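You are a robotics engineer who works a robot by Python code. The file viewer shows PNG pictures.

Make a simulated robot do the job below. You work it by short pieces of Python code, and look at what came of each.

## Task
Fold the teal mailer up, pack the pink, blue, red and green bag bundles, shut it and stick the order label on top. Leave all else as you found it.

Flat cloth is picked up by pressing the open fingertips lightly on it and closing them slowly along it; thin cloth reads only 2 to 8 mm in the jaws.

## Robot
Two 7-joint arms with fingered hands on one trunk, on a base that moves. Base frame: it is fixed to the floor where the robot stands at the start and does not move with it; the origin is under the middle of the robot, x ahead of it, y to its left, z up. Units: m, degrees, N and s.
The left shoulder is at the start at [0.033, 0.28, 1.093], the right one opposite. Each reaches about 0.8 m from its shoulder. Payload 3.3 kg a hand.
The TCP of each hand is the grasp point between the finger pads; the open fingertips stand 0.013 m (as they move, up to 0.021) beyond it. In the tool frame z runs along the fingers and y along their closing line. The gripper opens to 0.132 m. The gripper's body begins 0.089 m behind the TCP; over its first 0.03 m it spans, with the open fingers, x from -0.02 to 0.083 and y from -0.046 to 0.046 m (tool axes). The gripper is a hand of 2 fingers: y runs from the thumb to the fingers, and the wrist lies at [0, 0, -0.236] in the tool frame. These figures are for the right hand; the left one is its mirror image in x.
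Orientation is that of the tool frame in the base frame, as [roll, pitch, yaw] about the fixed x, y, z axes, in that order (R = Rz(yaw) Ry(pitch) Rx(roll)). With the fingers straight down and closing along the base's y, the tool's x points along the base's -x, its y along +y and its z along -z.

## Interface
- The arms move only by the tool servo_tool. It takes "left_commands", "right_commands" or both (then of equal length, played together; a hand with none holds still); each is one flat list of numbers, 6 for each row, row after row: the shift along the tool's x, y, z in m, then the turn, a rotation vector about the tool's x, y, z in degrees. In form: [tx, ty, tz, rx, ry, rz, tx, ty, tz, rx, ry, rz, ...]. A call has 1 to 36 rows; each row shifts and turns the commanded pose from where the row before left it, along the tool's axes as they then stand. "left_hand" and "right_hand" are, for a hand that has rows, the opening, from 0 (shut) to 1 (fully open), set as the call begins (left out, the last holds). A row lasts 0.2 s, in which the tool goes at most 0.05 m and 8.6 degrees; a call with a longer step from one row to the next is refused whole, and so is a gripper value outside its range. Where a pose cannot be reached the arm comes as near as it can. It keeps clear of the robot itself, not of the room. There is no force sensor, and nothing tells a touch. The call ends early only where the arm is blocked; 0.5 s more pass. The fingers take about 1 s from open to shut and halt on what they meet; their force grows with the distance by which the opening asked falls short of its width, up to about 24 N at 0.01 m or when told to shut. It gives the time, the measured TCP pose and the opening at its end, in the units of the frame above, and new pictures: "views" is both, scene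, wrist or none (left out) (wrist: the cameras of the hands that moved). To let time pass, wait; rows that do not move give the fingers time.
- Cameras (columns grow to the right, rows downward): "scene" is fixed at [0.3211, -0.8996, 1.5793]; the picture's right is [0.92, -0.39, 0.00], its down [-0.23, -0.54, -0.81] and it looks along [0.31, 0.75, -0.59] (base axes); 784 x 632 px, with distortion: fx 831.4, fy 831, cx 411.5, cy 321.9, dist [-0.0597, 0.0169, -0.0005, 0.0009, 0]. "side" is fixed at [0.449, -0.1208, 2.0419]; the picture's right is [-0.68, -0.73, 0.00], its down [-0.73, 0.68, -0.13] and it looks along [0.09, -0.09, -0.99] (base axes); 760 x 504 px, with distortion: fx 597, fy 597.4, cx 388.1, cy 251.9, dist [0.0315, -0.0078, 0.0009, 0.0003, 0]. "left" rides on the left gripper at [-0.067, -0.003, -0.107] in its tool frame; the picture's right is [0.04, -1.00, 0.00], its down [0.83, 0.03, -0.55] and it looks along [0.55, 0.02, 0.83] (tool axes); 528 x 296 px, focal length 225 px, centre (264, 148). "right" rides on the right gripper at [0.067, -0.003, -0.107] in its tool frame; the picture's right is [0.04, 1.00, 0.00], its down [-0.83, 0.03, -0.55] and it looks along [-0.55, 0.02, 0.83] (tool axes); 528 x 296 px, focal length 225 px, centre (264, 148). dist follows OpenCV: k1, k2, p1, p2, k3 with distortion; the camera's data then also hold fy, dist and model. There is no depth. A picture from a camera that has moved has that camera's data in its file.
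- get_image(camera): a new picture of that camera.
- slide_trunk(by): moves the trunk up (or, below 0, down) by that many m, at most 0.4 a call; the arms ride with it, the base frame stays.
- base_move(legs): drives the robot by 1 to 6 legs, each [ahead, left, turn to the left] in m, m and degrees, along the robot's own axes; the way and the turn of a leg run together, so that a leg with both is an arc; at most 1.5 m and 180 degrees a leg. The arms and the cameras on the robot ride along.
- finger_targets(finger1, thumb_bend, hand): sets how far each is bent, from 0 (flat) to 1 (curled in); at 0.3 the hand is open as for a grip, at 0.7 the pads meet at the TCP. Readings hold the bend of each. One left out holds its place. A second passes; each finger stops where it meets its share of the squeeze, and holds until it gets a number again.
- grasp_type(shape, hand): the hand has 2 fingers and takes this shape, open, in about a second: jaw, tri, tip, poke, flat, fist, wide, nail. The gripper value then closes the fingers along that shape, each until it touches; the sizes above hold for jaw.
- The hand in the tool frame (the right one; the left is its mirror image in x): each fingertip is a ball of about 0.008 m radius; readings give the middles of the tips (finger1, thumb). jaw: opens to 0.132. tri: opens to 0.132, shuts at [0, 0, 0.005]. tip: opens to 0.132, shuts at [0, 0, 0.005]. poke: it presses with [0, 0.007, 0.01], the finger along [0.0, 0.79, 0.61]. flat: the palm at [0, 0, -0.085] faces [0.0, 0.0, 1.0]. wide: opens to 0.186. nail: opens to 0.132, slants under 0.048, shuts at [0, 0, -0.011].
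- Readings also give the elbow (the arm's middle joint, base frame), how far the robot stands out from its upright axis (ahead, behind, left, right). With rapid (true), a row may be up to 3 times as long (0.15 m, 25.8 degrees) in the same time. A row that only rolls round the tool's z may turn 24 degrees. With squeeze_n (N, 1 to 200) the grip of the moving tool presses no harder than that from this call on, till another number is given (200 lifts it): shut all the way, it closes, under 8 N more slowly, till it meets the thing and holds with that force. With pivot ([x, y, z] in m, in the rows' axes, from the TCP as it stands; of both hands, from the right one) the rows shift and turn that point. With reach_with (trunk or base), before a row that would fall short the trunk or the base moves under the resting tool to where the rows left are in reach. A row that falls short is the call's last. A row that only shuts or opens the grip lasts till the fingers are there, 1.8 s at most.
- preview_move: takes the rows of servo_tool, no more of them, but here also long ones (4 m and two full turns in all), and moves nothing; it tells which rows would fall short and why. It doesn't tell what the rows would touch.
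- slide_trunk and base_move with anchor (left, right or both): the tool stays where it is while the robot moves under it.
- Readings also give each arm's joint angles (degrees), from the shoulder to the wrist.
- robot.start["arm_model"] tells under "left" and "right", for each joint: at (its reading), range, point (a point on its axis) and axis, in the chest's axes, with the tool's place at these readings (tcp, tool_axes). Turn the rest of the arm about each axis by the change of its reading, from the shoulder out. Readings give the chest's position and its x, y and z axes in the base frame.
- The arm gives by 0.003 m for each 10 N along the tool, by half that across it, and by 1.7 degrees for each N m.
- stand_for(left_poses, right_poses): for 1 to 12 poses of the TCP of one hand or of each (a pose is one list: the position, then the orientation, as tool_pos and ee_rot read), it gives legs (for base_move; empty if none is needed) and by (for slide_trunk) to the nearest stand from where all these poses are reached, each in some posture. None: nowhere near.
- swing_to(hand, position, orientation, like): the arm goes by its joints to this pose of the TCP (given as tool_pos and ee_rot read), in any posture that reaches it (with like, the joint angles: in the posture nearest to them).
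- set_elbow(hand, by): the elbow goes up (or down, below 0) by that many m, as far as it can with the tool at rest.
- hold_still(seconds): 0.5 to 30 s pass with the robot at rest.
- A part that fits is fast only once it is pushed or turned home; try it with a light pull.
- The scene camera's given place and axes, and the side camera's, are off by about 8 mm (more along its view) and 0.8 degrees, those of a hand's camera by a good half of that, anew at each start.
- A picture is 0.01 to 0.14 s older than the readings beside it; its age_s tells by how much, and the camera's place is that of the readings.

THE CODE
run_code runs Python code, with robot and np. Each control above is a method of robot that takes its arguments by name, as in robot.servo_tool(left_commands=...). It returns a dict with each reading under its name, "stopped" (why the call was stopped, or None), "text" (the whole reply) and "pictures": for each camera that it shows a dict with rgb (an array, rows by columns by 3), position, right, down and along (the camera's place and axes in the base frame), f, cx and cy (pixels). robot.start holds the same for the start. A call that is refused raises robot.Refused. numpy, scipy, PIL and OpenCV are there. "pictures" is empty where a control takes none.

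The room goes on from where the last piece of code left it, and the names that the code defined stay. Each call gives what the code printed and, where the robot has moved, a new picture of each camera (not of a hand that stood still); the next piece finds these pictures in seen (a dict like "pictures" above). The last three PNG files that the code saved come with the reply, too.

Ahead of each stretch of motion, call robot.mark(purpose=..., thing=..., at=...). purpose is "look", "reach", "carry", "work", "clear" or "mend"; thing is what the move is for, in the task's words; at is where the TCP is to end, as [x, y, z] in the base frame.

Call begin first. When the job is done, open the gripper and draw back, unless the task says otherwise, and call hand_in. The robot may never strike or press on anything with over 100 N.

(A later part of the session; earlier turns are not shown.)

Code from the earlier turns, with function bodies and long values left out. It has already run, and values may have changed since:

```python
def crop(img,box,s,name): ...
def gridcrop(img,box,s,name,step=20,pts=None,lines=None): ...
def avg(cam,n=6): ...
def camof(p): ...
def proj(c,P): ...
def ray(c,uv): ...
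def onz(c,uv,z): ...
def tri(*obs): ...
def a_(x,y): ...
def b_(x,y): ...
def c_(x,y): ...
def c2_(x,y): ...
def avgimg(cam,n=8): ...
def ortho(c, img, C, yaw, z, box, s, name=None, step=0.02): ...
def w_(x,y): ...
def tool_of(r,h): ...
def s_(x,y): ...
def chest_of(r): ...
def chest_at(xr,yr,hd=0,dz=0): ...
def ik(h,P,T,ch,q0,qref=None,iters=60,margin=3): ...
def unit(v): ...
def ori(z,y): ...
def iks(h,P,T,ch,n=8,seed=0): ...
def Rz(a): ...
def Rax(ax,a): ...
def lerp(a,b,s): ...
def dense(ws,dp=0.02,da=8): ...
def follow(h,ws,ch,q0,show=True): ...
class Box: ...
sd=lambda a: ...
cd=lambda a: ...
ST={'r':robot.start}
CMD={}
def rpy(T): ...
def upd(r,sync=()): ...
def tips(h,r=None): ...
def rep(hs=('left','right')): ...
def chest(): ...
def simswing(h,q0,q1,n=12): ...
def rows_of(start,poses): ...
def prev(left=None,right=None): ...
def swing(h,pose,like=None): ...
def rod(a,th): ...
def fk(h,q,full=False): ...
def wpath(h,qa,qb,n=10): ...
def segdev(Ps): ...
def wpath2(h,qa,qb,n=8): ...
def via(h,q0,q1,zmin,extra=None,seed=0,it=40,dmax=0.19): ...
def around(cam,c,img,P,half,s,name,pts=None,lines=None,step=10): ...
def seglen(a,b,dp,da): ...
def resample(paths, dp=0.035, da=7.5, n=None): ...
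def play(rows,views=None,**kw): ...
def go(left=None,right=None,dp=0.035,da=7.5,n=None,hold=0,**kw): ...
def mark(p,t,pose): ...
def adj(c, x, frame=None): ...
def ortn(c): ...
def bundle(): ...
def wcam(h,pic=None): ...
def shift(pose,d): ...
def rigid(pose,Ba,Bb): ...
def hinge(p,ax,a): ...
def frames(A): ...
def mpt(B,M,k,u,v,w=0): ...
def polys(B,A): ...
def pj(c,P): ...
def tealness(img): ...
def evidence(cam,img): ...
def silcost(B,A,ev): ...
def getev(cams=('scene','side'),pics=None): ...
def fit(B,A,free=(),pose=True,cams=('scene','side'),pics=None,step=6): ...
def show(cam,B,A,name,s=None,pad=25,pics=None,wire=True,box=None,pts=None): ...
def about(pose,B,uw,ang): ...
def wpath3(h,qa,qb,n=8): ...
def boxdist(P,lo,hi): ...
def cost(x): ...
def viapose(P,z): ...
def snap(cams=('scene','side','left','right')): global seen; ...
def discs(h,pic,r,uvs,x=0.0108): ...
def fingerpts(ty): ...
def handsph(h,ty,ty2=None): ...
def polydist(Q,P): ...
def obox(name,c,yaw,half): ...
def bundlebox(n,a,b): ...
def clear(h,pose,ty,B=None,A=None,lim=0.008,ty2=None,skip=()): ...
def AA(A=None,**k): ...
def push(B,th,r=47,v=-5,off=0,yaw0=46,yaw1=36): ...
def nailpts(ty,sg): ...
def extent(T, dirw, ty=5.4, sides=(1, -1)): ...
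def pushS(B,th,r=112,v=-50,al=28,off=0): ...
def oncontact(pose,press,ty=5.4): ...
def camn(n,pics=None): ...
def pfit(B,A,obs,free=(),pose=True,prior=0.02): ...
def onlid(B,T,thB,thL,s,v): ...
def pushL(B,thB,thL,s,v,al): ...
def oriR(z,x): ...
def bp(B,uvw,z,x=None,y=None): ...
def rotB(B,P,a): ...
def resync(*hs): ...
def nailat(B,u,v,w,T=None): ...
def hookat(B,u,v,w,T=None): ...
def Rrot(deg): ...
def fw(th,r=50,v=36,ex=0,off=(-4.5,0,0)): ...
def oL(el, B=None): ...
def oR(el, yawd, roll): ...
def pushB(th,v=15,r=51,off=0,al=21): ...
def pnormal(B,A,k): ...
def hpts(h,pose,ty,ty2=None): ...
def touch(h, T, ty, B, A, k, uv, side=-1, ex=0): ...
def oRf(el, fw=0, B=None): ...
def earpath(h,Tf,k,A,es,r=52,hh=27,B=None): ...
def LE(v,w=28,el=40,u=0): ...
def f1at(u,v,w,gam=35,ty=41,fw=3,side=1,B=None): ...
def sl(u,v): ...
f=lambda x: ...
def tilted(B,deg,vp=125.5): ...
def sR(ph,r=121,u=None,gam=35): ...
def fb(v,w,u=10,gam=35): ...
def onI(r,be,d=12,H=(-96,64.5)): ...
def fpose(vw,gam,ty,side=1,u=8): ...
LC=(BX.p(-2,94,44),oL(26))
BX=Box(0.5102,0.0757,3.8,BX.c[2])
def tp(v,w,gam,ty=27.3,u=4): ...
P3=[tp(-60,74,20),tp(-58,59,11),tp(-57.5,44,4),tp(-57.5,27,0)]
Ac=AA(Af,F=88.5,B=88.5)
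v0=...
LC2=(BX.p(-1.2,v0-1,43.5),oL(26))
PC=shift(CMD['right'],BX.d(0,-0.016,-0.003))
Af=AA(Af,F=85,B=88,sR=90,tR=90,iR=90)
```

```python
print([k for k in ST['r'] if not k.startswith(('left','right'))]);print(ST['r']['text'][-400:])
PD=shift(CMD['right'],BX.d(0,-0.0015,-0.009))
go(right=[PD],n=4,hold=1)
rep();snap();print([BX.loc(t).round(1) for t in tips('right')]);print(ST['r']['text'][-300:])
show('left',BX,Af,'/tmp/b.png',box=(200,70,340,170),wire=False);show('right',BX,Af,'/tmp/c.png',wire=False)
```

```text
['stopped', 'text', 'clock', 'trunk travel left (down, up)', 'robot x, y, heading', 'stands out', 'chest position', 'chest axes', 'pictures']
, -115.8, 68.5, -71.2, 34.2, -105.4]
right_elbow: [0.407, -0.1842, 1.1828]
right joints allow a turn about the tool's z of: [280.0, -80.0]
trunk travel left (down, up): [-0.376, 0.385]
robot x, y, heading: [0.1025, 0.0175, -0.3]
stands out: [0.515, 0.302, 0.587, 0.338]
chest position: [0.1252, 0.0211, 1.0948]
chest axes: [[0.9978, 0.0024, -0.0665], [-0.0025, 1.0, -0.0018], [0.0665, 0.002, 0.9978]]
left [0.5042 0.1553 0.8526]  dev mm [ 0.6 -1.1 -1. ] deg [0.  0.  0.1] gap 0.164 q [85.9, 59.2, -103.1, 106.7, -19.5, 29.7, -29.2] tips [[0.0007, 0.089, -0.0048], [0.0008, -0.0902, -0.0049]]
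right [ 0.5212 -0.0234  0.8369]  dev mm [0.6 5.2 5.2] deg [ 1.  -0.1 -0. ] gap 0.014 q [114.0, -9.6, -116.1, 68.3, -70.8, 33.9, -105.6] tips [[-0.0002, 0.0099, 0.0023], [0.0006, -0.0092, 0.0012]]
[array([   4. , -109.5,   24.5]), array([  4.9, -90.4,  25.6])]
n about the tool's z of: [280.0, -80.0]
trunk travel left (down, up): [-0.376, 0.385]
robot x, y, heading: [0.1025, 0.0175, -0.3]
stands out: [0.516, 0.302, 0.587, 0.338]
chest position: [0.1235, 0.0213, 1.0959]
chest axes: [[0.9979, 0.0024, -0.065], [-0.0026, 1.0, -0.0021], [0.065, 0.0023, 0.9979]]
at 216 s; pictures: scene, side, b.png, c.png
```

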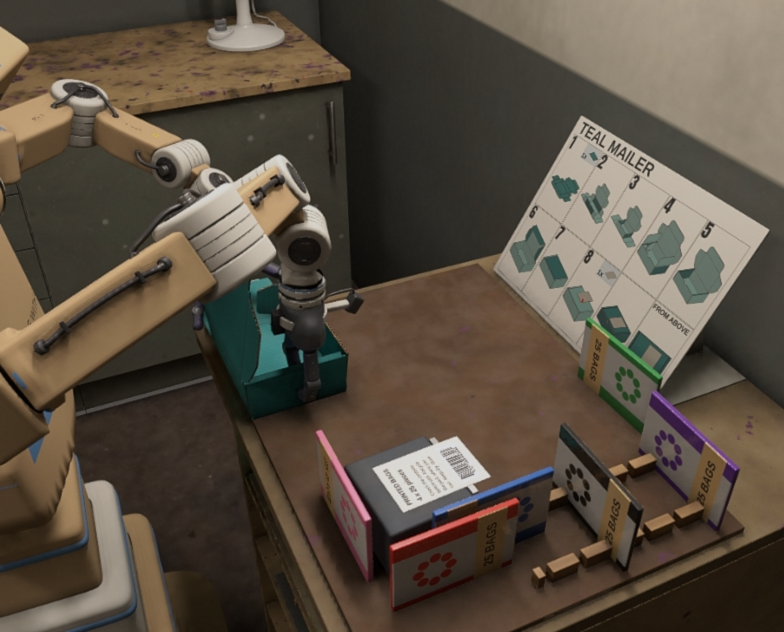

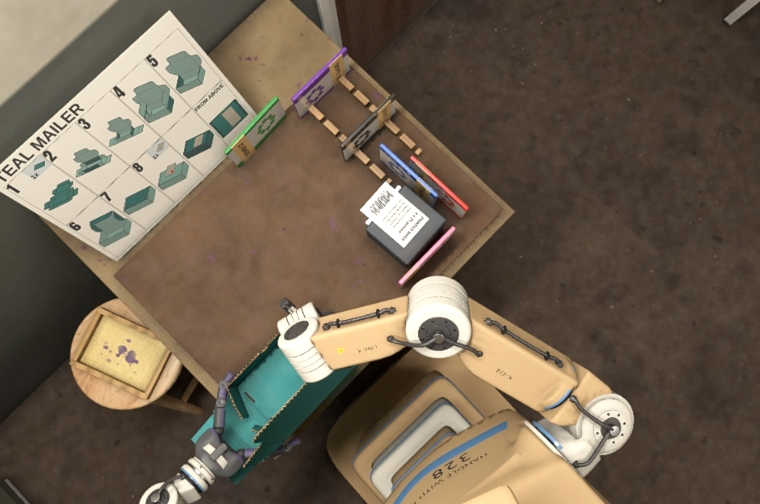

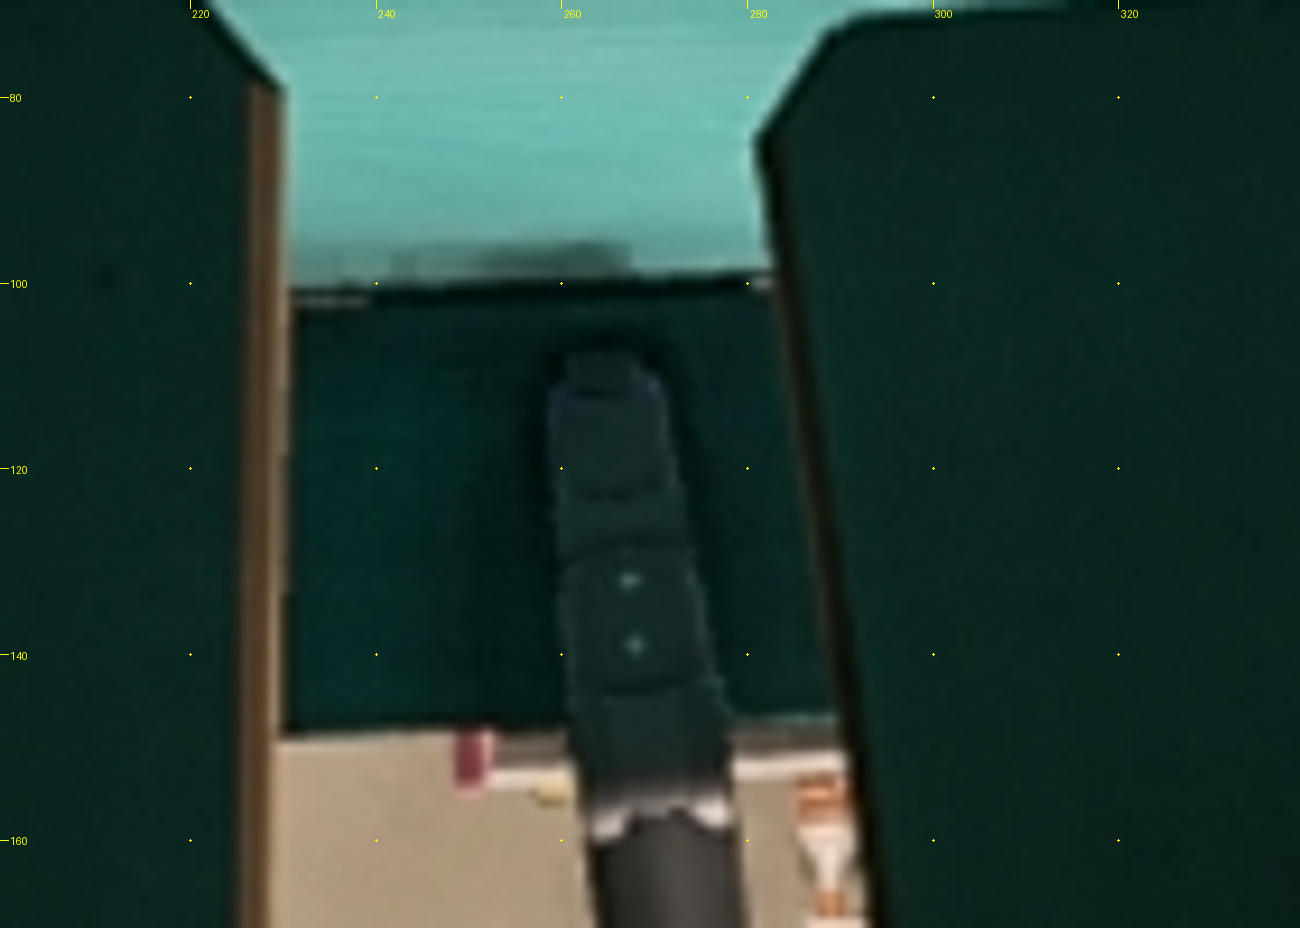

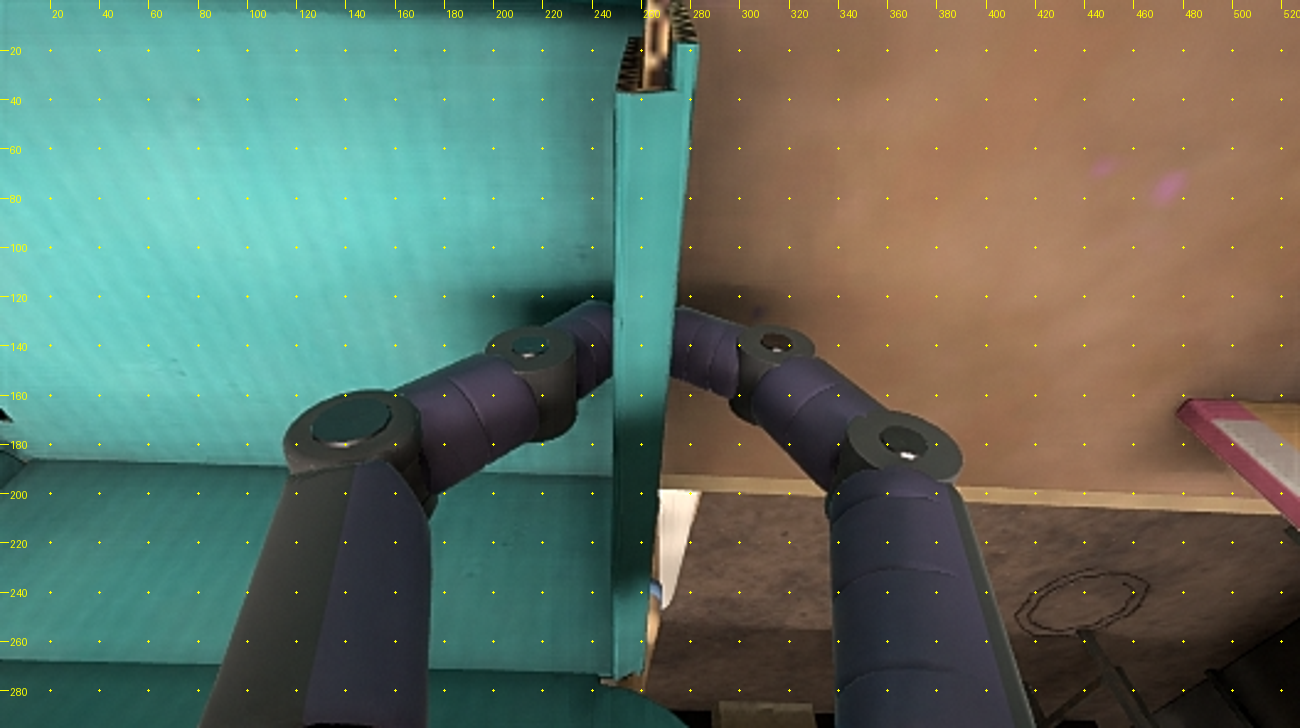

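```python
PE=shift(PD,BX.d(0,0.002,0.008))
go(right=[PE],n=2)
go(right=[shift(PE,BX.d(0,0.003,0))],right_hand=0.15,n=2)
rep();snap();print([BX.loc(t).round(1) for t in tips('right')])
show('left',BX,Af,'/tmp/b.png',box=(200,70,340,170),wire=False);show('right',BX,Af,'/tmp/c.png',wire=False)
```

```text
left [0.5045 0.1554 0.8527]  dev mm [ 0.9 -1.  -0.9] deg [-0.1  0.   0.2] gap 0.1648 q [85.9, 59.4, -103.0, 107.1, -19.5, 29.5, -29.2] tips [[0.0007, 0.089, -0.0048], [0.0001, -0.0883, -0.0052]]
right [ 0.521  -0.0187  0.838 ]  dev mm [ 0.8  4.9 -1.7] deg [ 0.9 -0.1 -0.2] gap 0.0198 q [114.3, -10.5, -116.0, 67.7, -71.1, 34.5, -105.5] tips [[-0.0007, 0.0152, 0.0039], [-0.0006, -0.0139, 0.0034]]
[array([   3.4, -110.1,   24.1]), array([  3.7, -81. ,  24.6])]
at 217 s; pictures: scene, right, side, b.png, c.png
```

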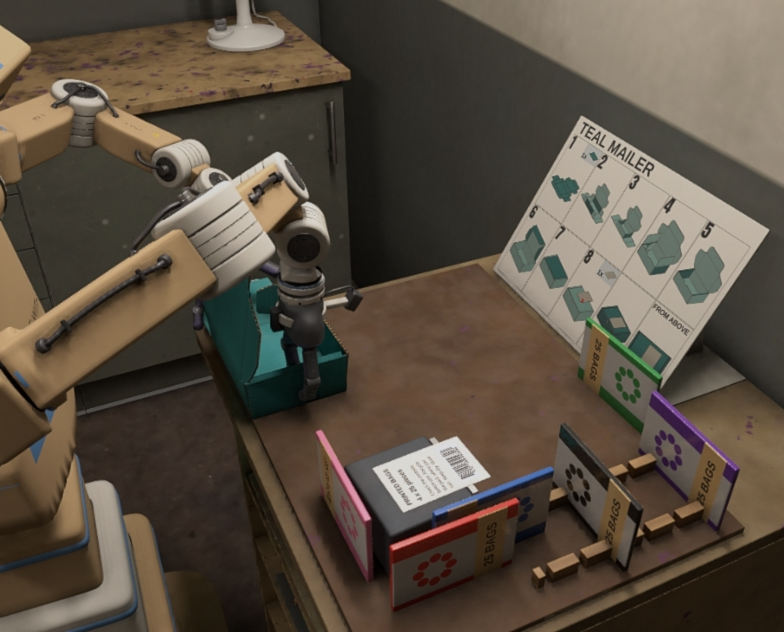

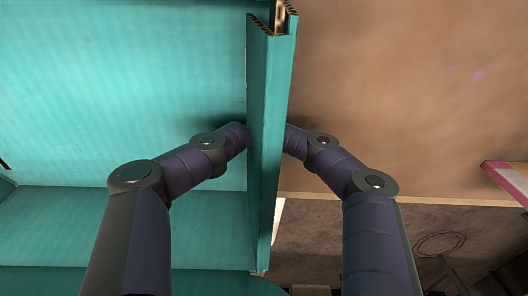

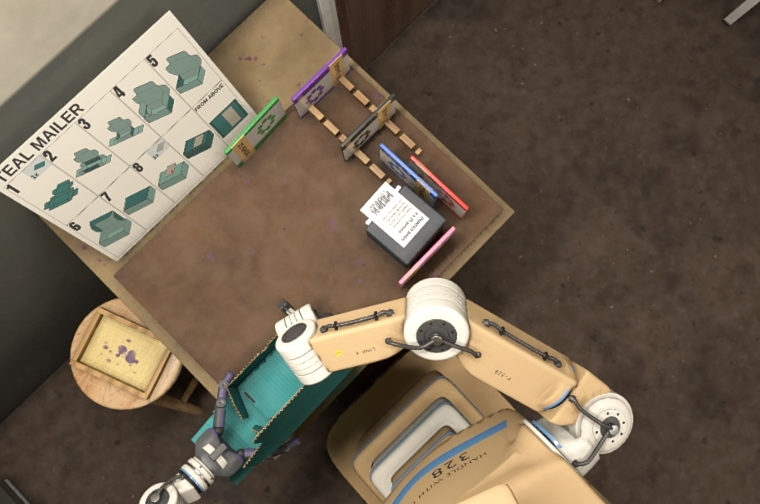

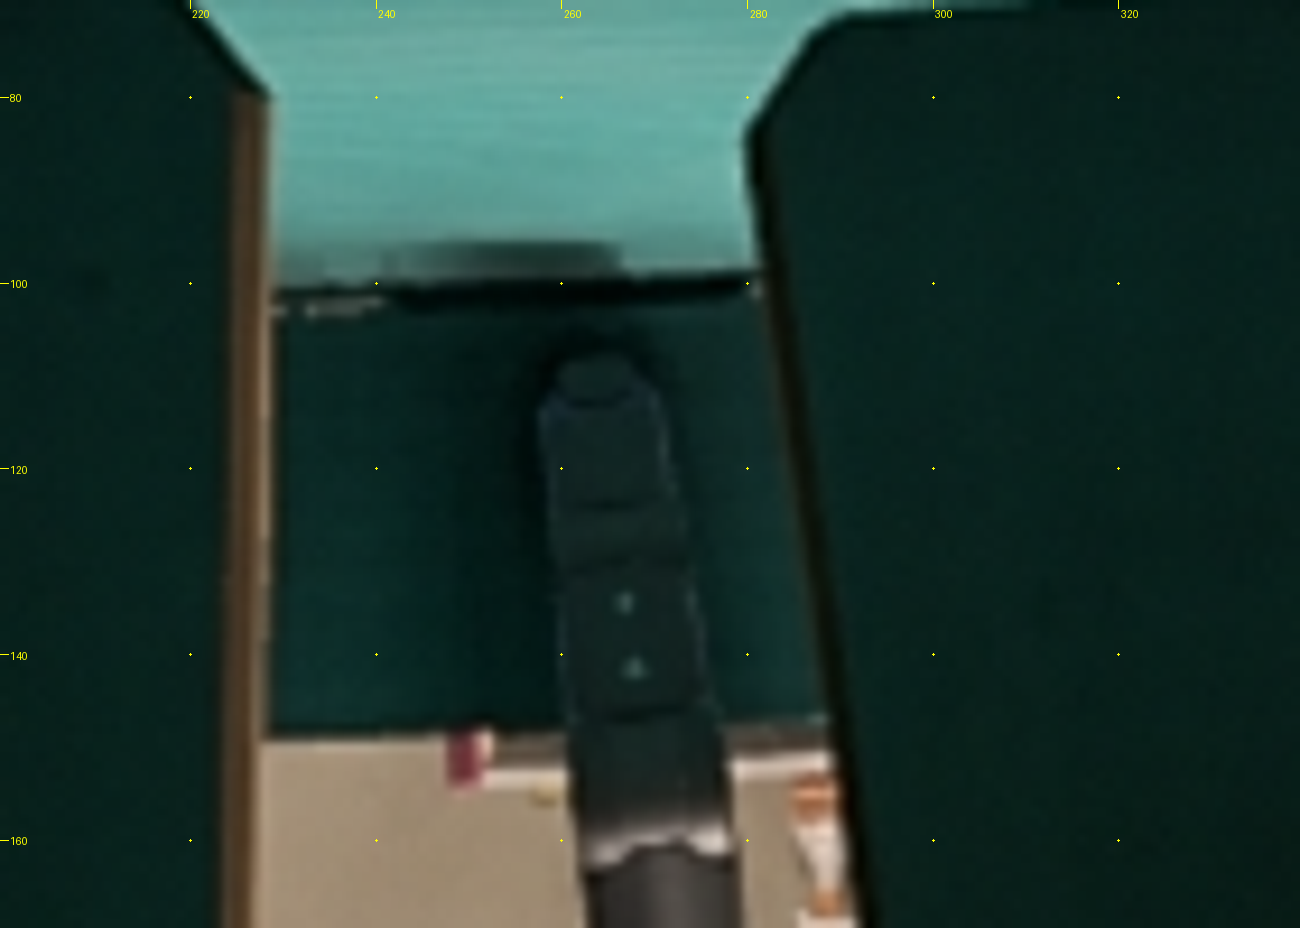

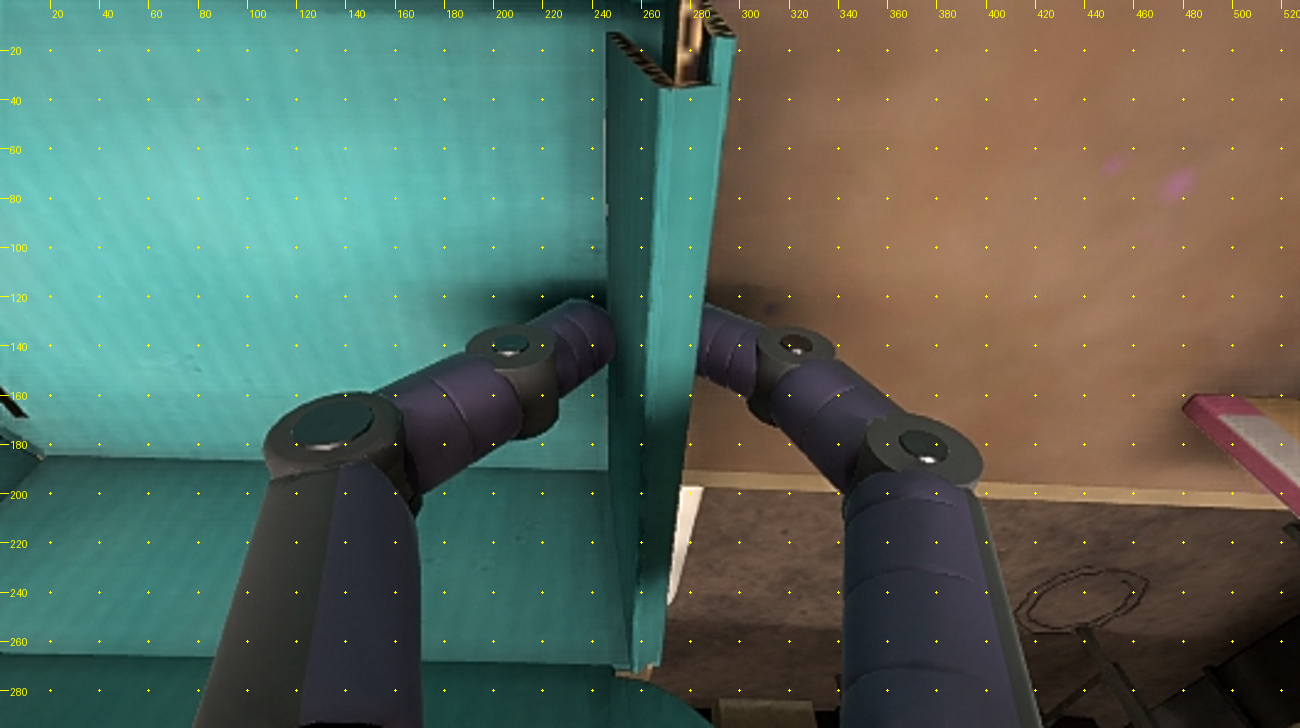

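```python
def oLf(el,fw=0,B=None):  # left hand, camera forward, closing across
    B=B or BX;z=-unit(np.array([sd(fw),cd(el)*cd(fw),sd(el)*cd(fw)]));x=-unit(np.array([1.,0,0])-z*z[0]);return ori(B.d(*z),B.d(*np.cross(z,x)))
def hh(pl,tl,pr,tr,lim=0.012):
    nl,Cl,rl=handsph('left',tl);nr,Cr,rr=handsph('right',tr);Ql=pl[0]+Cl@pl[1].T;Qr=pr[0]+Cr@pr[1].T
    d=np.linalg.norm(Ql[:,None]-Qr[None],axis=2)-rl[:,None]-rr[None];i,j=np.unravel_index(d.argmin(),d.shape)
    return '%s/%s %.0f'%(nl[i],nr[j],d[i,j]*1000) if d[i,j]<lim else ''
Af=AA(Af,F=84,B=88,sR=92,tR=70,iR=108)
Rm=tool_of(ST['r'],'right')
TL=oLf(37,8)
nl=TL@nailpts(5.4,1).mean(0);print('nail',BX.R.T@nl*1000)
def Lpress(u,vn,w): return (BX.p(u,vn,w)-nl,TL)
for u in (36,42,48):
    p=Lpress(u,-106,66);print(u,hh(p,5.4,Rm,10,0.03),clear('left',p,5.4,BX,Af,0.012))
LPp=Lpress(46,-106,66)
LP=[(BX.p(0,150,55),oL(28)),(BX.p(35,165,115),Rax(oL(38)[:,2],0)@lerp((np.zeros(3),oL(38)),(np.zeros(3),TL),0.35)[1]),(BX.p(48,90,130),lerp((np.zeros(3),oL(38)),(np.zeros(3),TL),0.8)[1]),(BX.p(52,-10,115),TL),shift(LPp,BX.d(0.002,0.012,0.02))]
qL=ST['r']['left_joint angles'];follow('left',[CMD['left']]+LP+[LPp],chest(),qL)
for a,b,tys in zip([CMD['left']]+LP[:-1],LP,((89,89,89),(89,70,50),(50,30,20),(20,10,5.4),(5.4,)*3)): print([clear('left',lerp(a,b,f),ty,BX,Af,0.008) for f,ty in zip((0.33,0.66,1),tys)],hh(b,5.4,Rm,10))
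```

```text
nail [ -2.4118  -8.6127 -17.0851]
36 tmid/palm -1 ['eFR/ftip 6', 'sR/ftip 4', 'tR/ftip 3', 'iR/ftip 2']
42 tmid/cam -4 ['eFR/ftip 6', 'sR/ftip 4', 'tR/ftip 3', 'iR/ftip 2']
48 tmid/cam -6 ['eFR/ftip 6', 'sR/ftip 4', 'tR/ftip 3', 'iR/ftip 2']
    0 [0.504 0.156 0.854] [ 83.  59. -98. 107. -23.  29. -30.] err 0.0000 elbow [0.31 0.54 1.05]
    1 [0.5   0.225 0.865] [ 78.  68. -86. 104. -37.  38. -38.] err 0.0000 elbow [0.28 0.56 1.06]
    2 [0.534 0.243 0.925] [ 97.  60. -88.  93. -56.  44. -69.] err 0.0000 elbow [0.31 0.54 1.1 ]
    3 [0.552 0.169 0.94 ] [ 101.   47.  -93.   89.  -50.   44. -101.] err 0.0000 elbow [0.36 0.5  1.12]
    4 [0.563 0.069 0.925] [  99.   32.  -93.   84.  -44.   37. -111.] err 0.0000 elbow [0.4  0.43 1.11]
    5 [ 0.566 -0.006  0.913] [  96.   20.  -92.   78.  -42.   32. -107.] err 0.0000 elbow [0.43 0.38 1.1 ]
    6 [ 0.565 -0.018  0.893] [  94.   18.  -93.   76.  -40.   30. -109.] err 0.0000 elbow [0.43 0.37 1.09]
[['F/ttip 8', 'eFL/ttip 8'], [], []] 
[[], [], []] 
[[], [], []] 
[[], [], []] 
[[], [], []] tmid/cam -2
at 217 s; pictures: none, as the robot has not moved
```

```python
def Lp(v,w,u=102,el=24): return (BX.p(u,v,w),oL(el))
LPp=Lp(-96,67.5)
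LP=[(BX.p(0,128,58),oL(26)),(BX.p(30,150,95),oL(26)),Lp(110,112,92),Lp(-50,104),Lp(-94,88)]
follow('left',[CMD['left']]+LP+[LPp],chest(),qL)
cl=[]
for a,b,tys in zip([CMD['left']]+LP[:-1],LP,((89,89,89),(89,80,70),(70,60,60),(60,)*3,(60,)*3)): print([clear('left',lerp(a,b,f),ty,BX,Af,0.006) for f,ty in zip((0.33,0.66,1),tys)],hh(b,60,Rm,15))
print(hh(Lp(-96,74),60,Rm,15,0.03),clear('left',Lp(-96,74),60,BX,Af,0.012))
```

```text
0 [0.504 0.156 0.854] [ 83.  59. -98. 107. -23.  29. -30.] err 0.0000 elbow [0.31 0.54 1.05]
    1 [0.502 0.203 0.868] [ 78.  66. -87. 105. -32.  36. -35.] err 0.0000 elbow [0.28 0.56 1.05]
    2 [0.53  0.227 0.905] [ 82.  64. -81.  97. -42.  43. -37.] err 0.0000 elbow [0.29 0.55 1.06]
    3 [0.595 0.192 0.922] [ 85.  50. -81.  79. -46.  46. -39.] err 0.0000 elbow [0.35 0.51 1.07]
    4 [0.615 0.033 0.914] [ 82.  28. -77.  75. -41.  29. -31.] err 0.0000 elbow [0.41 0.42 1.04]
    5 [ 0.618 -0.011  0.898] [ 80.  21. -78.  70. -40.  27. -32.] err 0.0000 elbow [0.42 0.38 1.03]
    6 [ 0.618 -0.013  0.878] [ 78.  20. -78.  68. -39.  27. -34.] err 0.0000 elbow [0.42 0.38 1.02]
[['F/tdist 4', 'eFL/tdist 4'], [], []] 
[[], [], []] 
[[], [], []] 
[[], [], []] 
[[], [], []] fmid/palm 10
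fmid/tprox 13 ['F/cam 9', 'eFR/ftip 2', 'sR/ftip -0', 'tR/ftip 0', 'iR/ftip -0']
at 217 s; pictures: none, as the robot has not moved
```

```python
mark('work','teal mailer right tabs',LPp)
go(left=LP[:1],dp=0.03)
go(left=LP[1:]+[Lp(-96,76),LPp],left_hand=0.55,dp=[0.035,0.04,0.04,0.03,0.008,0.004])
rep();snap();print([BX.loc(t).round(1) for t in tips('left')],[BX.loc(t).round(1) for t in tips('right')])
show('left',BX,Af,'/tmp/b.png',wire=False);show('right',BX,Af,'/tmp/c.png',wire=False)
```

```text
left [ 0.6204 -0.0139  0.8816]  dev mm [ 2.1 -0.6  4. ] deg [-0.2  0.8  0.1] gap 0.1015 q [86.5, 21.4, -96.0, 71.1, -20.5, 31.4, -19.8] tips [[-0.0003, 0.0607, 0.0051], [0.0001, -0.0597, 0.004]]
right [ 0.5206 -0.0186  0.8377]  dev mm [ 0.4  5.  -2. ] deg [ 0.9 -0.  -0.2] gap 0.0185 q [114.5, -10.7, -116.0, 67.5, -71.3, 34.8, -105.4] tips [[0.0003, 0.0114, 0.003], [0.0006, -0.0112, 0.0015]]
[array([  43.3, -101.3,   70. ]), array([ 163.7, -100.3,   69.1])] [array([   4.1, -106.2,   24.6]), array([  4.6, -83.6,  26.1])]
at 221 s; pictures: scene, left, side, b.png, c.png
```

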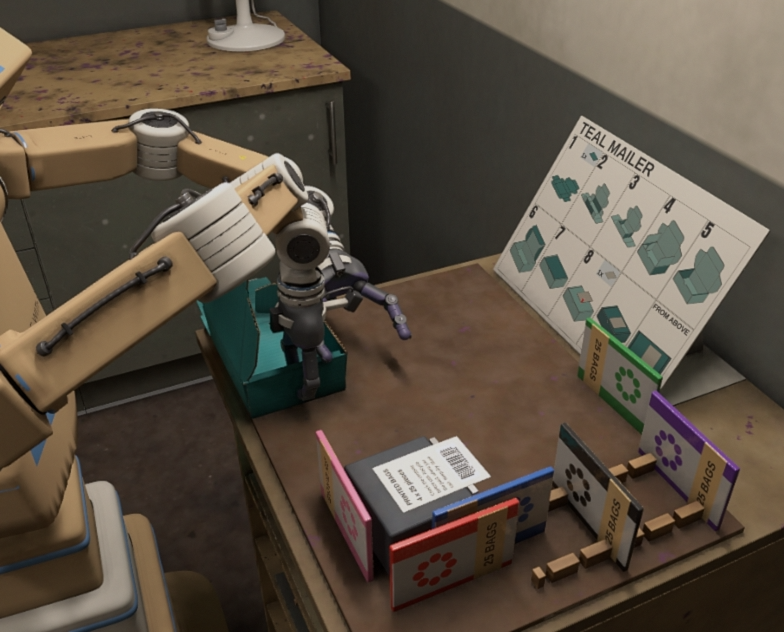

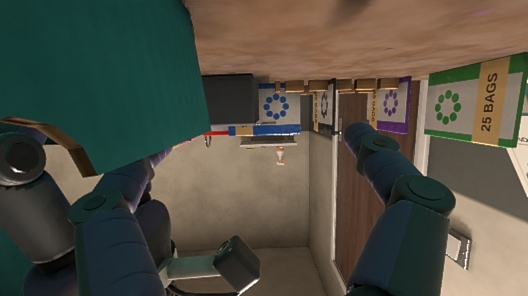

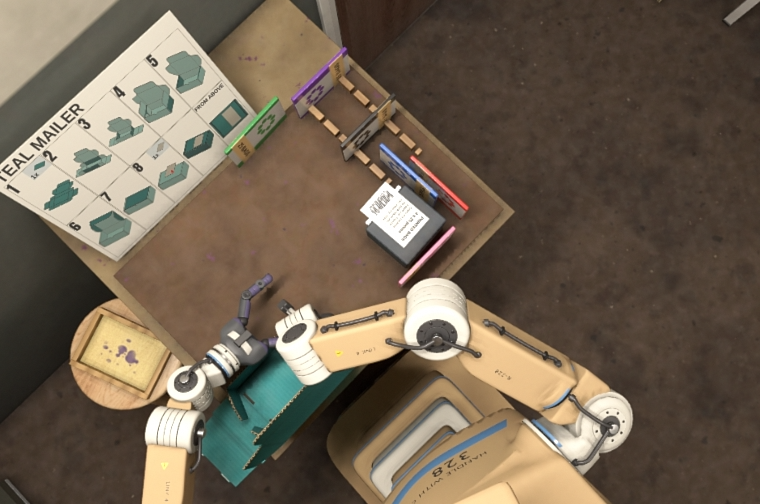

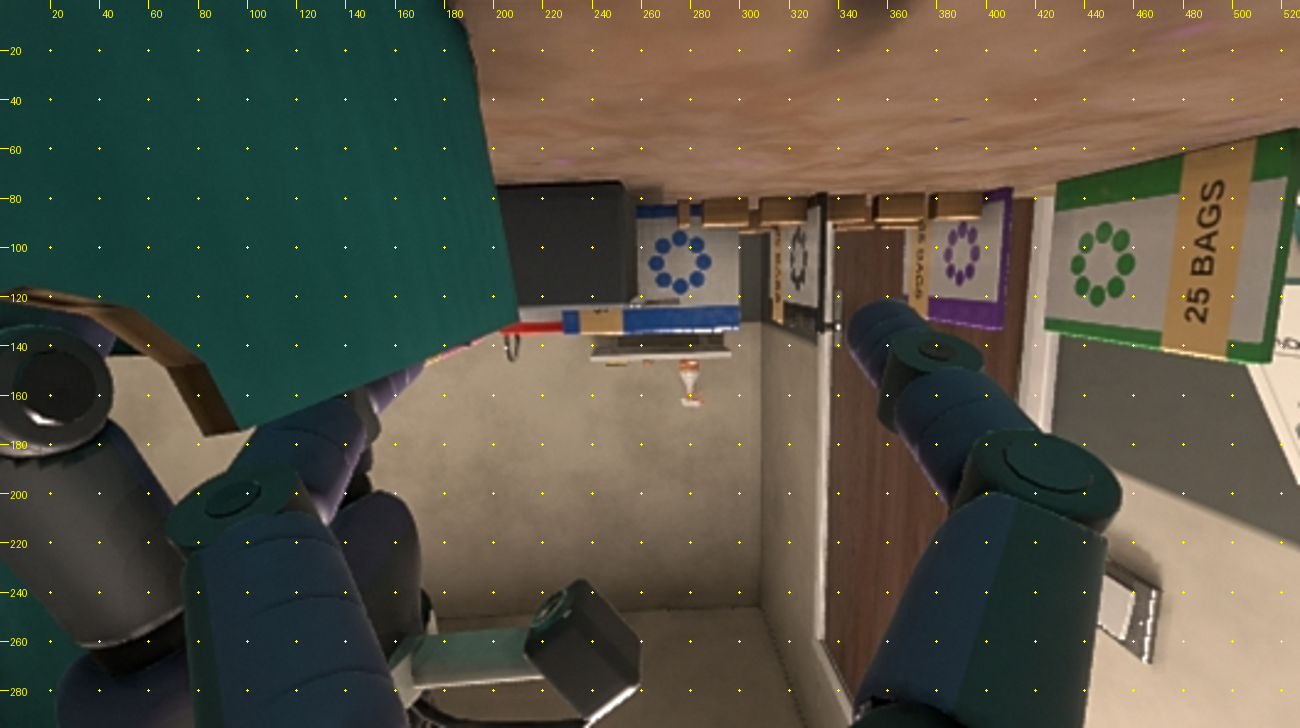

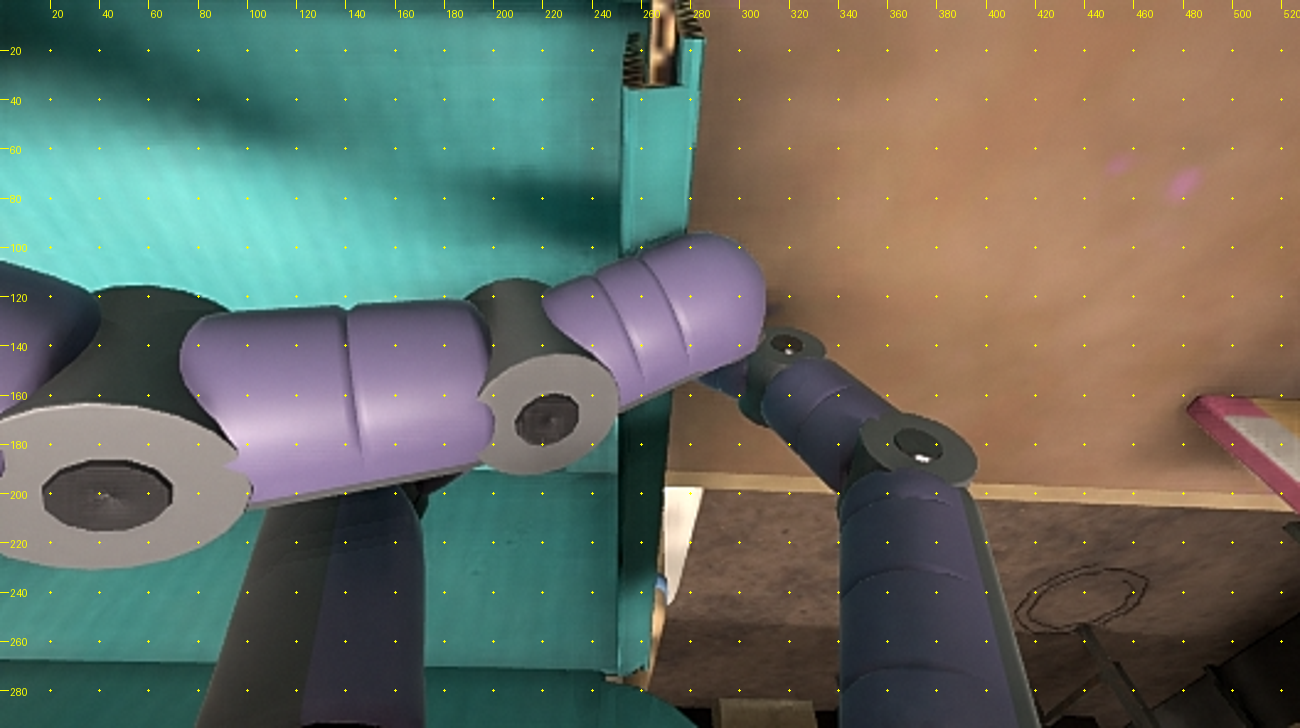

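```python
go(left=[Lp(-95,64)],n=2,hold=1)
rep();snap();print([BX.loc(t).round(1) for t in tips('left')])
show('right',BX,Af,'/tmp/a.png',wire=False,box=(220,0,320,296),s=4)
go(right=[shift(CMD['right'],BX.d(0,0.004,0))],right_hand=0.25,n=2)
rep();snap();print([BX.loc(t).round(1) for t in tips('left')],[BX.loc(t).round(1) for t in tips('right')])
show('right',BX,Af,'/tmp/c.png',wire=False)
```

```text
left [ 0.6196 -0.013   0.8815]  dev mm [ 1.3 -0.7  7.4] deg [-0.5  1.2  0.4] gap 0.1017 q [86.1, 21.3, -95.9, 70.7, -20.3, 31.7, -19.6] tips [[-0.0003, 0.0607, 0.0051], [0.0001, -0.0597, 0.004]]
right [ 0.5205 -0.019   0.8381]  dev mm [ 0.3  4.6 -1.6] deg [ 0.9 -0.  -0.2] gap 0.0183 q [114.6, -10.8, -116.1, 67.4, -71.3, 34.9, -105.5] tips [[0.0003, 0.0114, 0.003], [0.0, -0.0121, 0.0012]]
[array([  42.6, -100.7,   70.4]), array([163. , -99.1,  68.6])]
left [ 0.6193 -0.0131  0.8814]  dev mm [ 1.  -0.8  7.3] deg [-0.5  1.4  0.1] gap 0.1008 q [86.1, 21.3, -95.9, 70.7, -20.4, 31.7, -19.5] tips [[0.0, 0.0591, 0.0049], [0.0001, -0.0597, 0.004]]
right [ 0.5211 -0.0161  0.8381]  dev mm [ 1.1  3.5 -1.6] deg [ 1.  -0.  -0.2] gap 0.0328 q [114.6, -11.3, -116.1, 66.8, -71.3, 35.1, -105.5] tips [[0.0001, 0.0256, 0.0064], [0.0002, -0.0266, 0.0046]]
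[array([  43.9, -100.4,   70.8]), array([162.6, -99.4,  68.3])] [array([   4.3, -117.9,   21.6]), array([  4.7, -65.7,  23.4])]
at 224 s; pictures: scene, right, side, a.png, c.png
```

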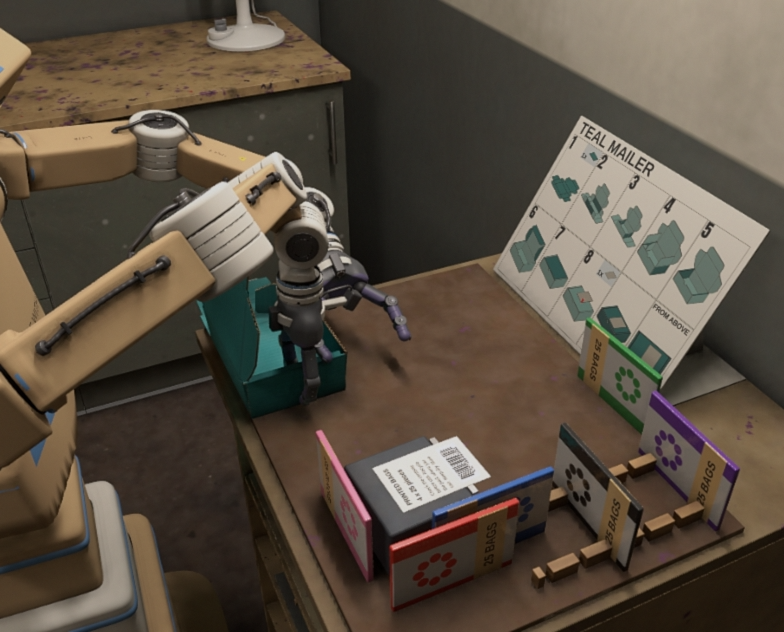

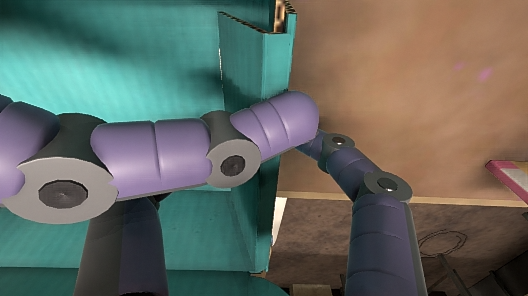

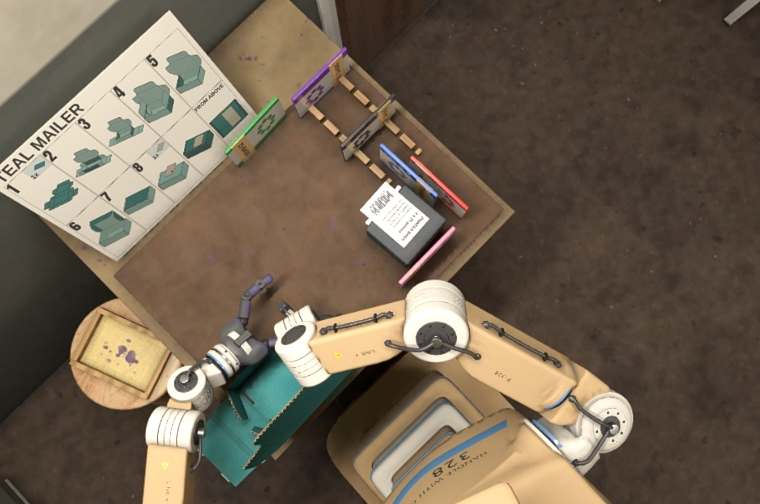

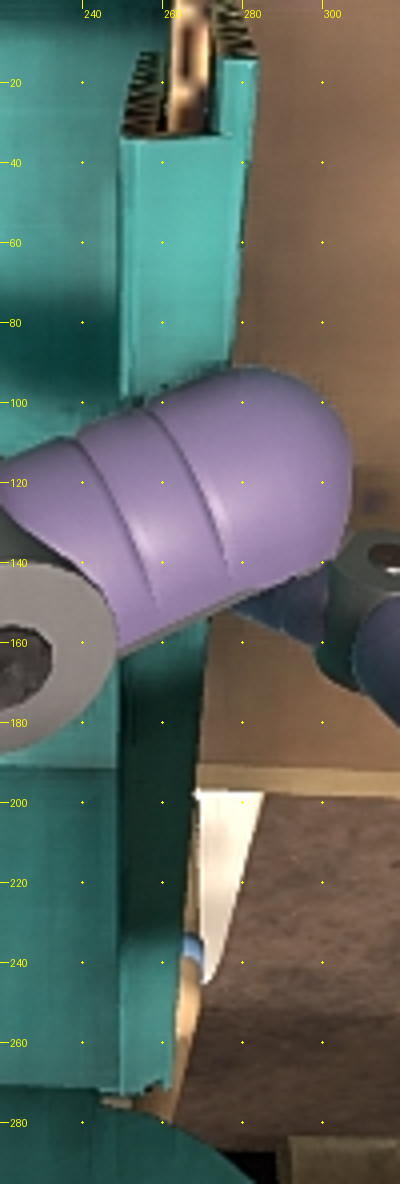

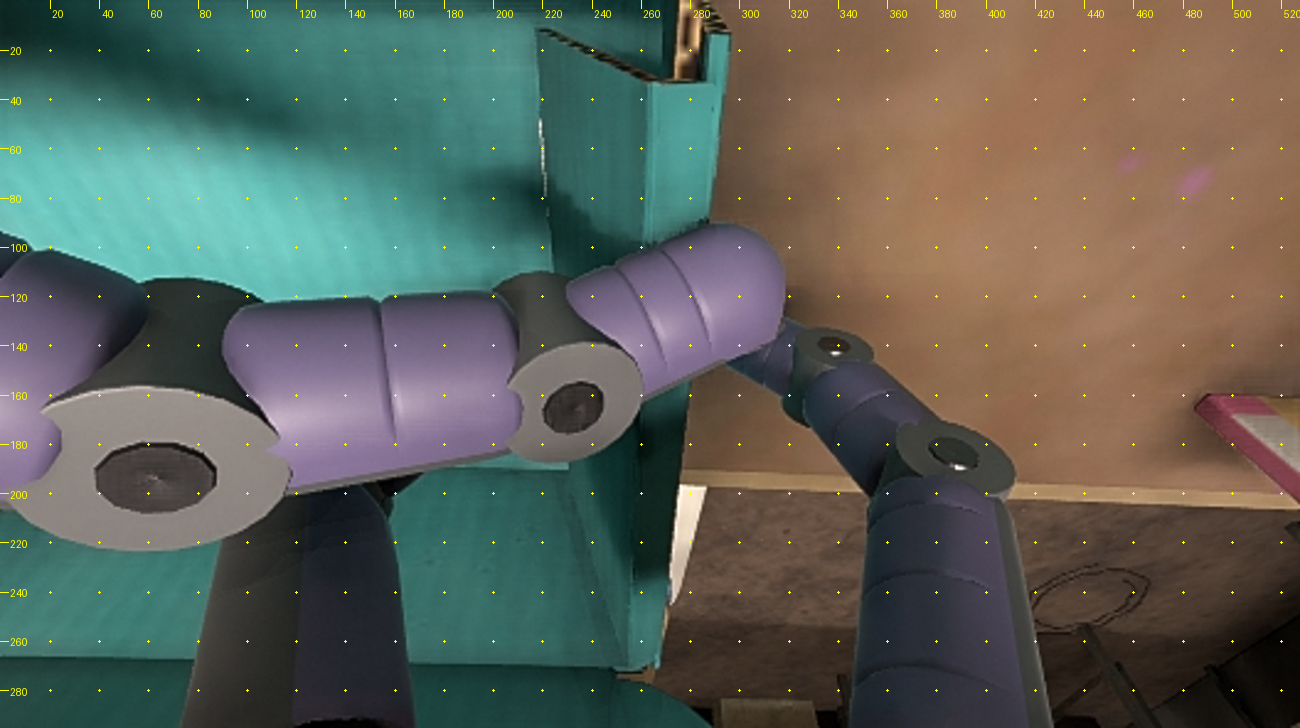

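```python
go(right=[shift(CMD['right'],BX.d(0,-0.003,0))],right_hand=0.0,squeeze_n=9,n=3,hold=3)
rep();print([BX.loc(t).round(1) for t in tips('right')])
go(left=[Lp(-94,80),Lp(-81,81),Lp(-81,78)],dp=0.009)
rep();snap();print([BX.loc(t).round(1) for t in tips('left')],[BX.loc(t).round(1) for t in tips('right')])
tl=tips('left')[0];Tl=tool_of(ST['r'],'left')
N=Tl[0]+nailpts(60,1)@Tl[1].T;print([BX.loc(n).round(1) for n in N])
show('right',BX,Af,'/tmp/c.png',wire=False,box=(160,0,340,296),s=4,pts=np.vstack([tl,N]))
```

```text
left [ 0.6193 -0.0125  0.8814]  dev mm [ 1.  -0.2  7.3] deg [-0.4  1.4  0.1] gap 0.1031 q [86.2, 21.3, -96.0, 70.6, -20.5, 32.0, -19.6] tips [[0.0, 0.0591, 0.0049], [0.0001, -0.0597, 0.004]]
right [ 0.5191 -0.0219  0.8373]  dev mm [-1.1  0.7 -2.4] deg [ 0.8 -0.  -0.3] gap 0.0114 q [114.5, -10.5, -116.1, 67.7, -71.3, 34.7, -105.5] tips [[-0.0004, 0.0074, 0.0042], [0.0001, -0.0138, 0.0034]]
[array([   1.6, -105.4,   23.1]), array([  2.3, -84.2,  23.8])]
left [0.6172 0.0002 0.8889]  dev mm [-0.1 -1.4  0.8] deg [0.2 0.1 0.1] gap 0.1011 q [87.3, 24.4, -95.7, 74.3, -21.3, 30.9, -20.3] tips [[0.0, 0.0591, 0.0049], [0.0001, -0.0597, 0.004]]
right [ 0.5217 -0.0196  0.8373]  dev mm [ 1.5  3.  -2.4] deg [ 0.9 -0.  -0.2] gap 0.0104 q [114.6, -10.5, -115.8, 67.8, -71.3, 34.6, -105.3] tips [[0.0002, 0.0057, 0.0042], [0.0, -0.0153, 0.0047]]
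[array([ 42.7, -87. ,  76.8]), array([161.5, -86. ,  77.2])] [array([   5. , -101.6,   23. ]), array([  4.8, -80.6,  22.5])]
[array([ 33.2, -93.7,  67. ]), array([ 33.2, -98.8,  78.4])]
at 229 s; pictures: scene, right, left, side, c.png
```

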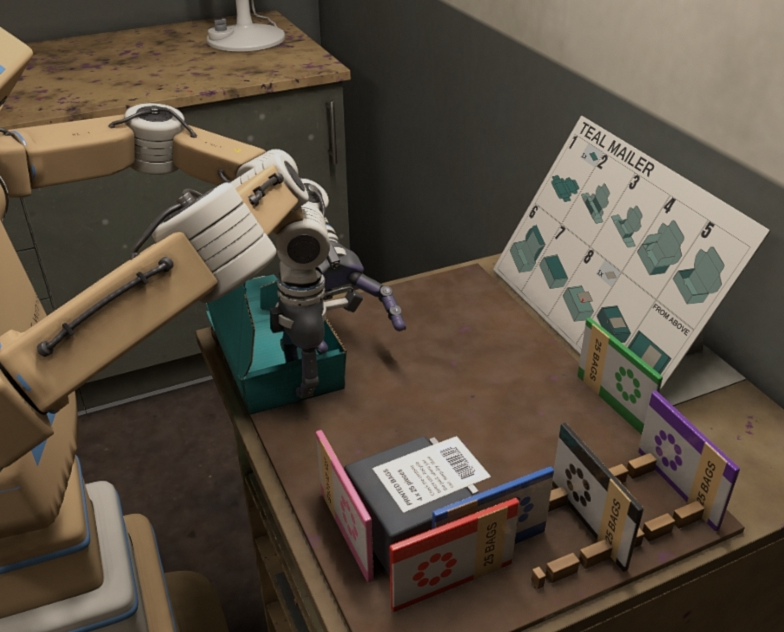

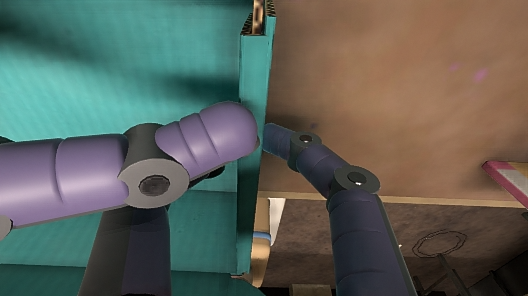

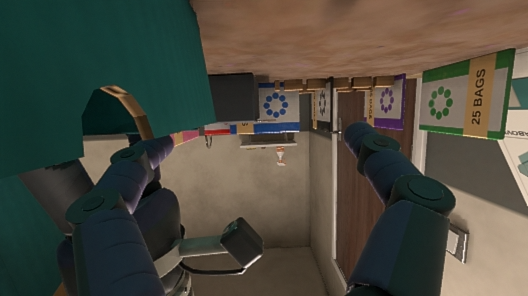

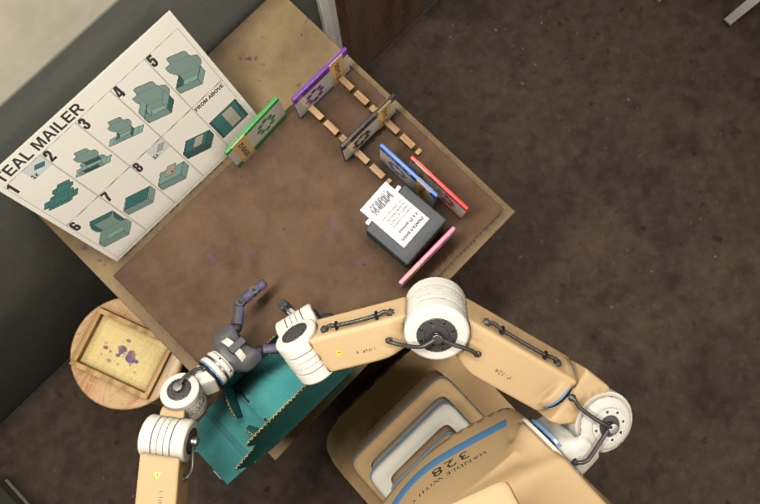

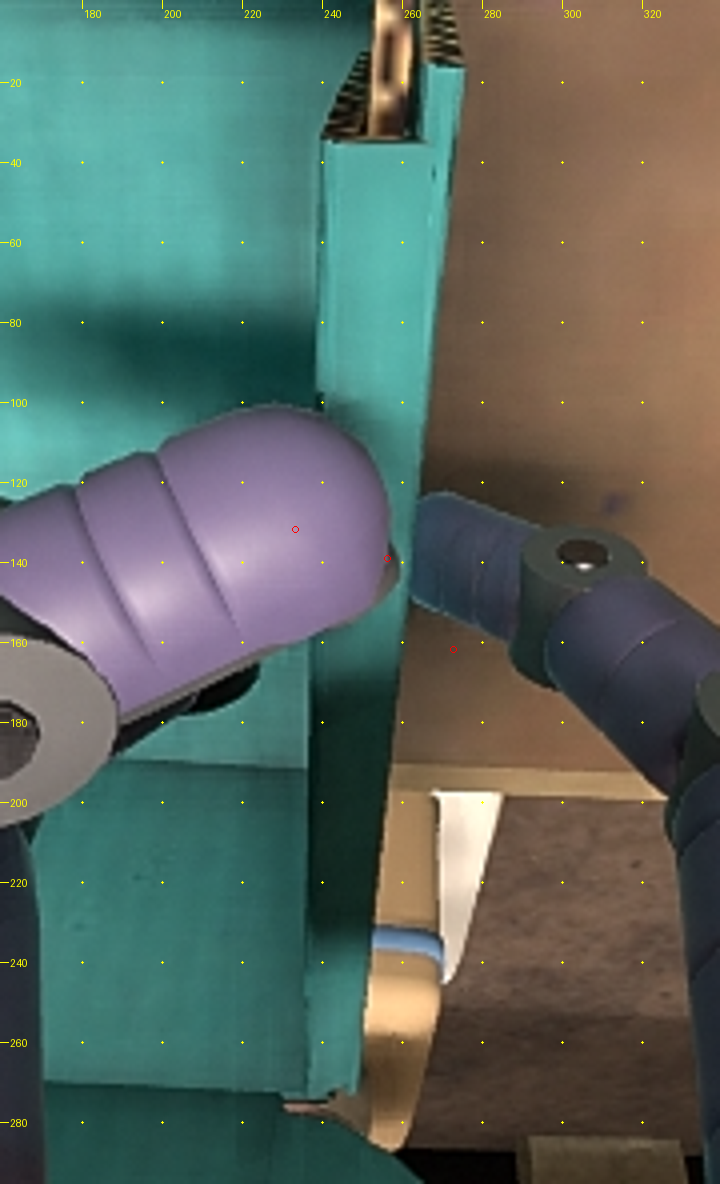

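```python
go(left=[Lp(-79,77),Lp(-79,69)],dp=0.003)
rep();snap();print([BX.loc(t).round(1) for t in tips('left')],[BX.loc(t).round(1) for t in tips('right')])
show('right',BX,Af,'/tmp/c.png',wire=False,box=(160,0,340,296),s=4)
```

```text
left [0.6179 0.0027 0.885 ]  dev mm [ 0.7 -0.9  5.9] deg [-0.6  0.8  0.2] gap 0.1028 q [86.5, 24.5, -95.5, 73.5, -20.9, 31.9, -20.3] tips [[0.0, 0.0591, 0.0049], [0.0001, -0.0597, 0.004]]
right [ 0.5216 -0.0194  0.8369]  dev mm [ 1.4  3.2 -2.8] deg [ 0.9 -0.1 -0.2] gap 0.0101 q [114.5, -10.6, -115.9, 67.6, -71.2, 34.7, -105.4] tips [[0.0004, 0.0045, 0.0032], [-0.0001, -0.0159, 0.004]]
[array([ 43.5, -84.7,  73.8]), array([162.3, -83.5,  72.5])] [array([   5.2, -100.1,   23.6]), array([  4.7, -79.7,  22.8])]
at 230 s; pictures: scene, side, c.png
```

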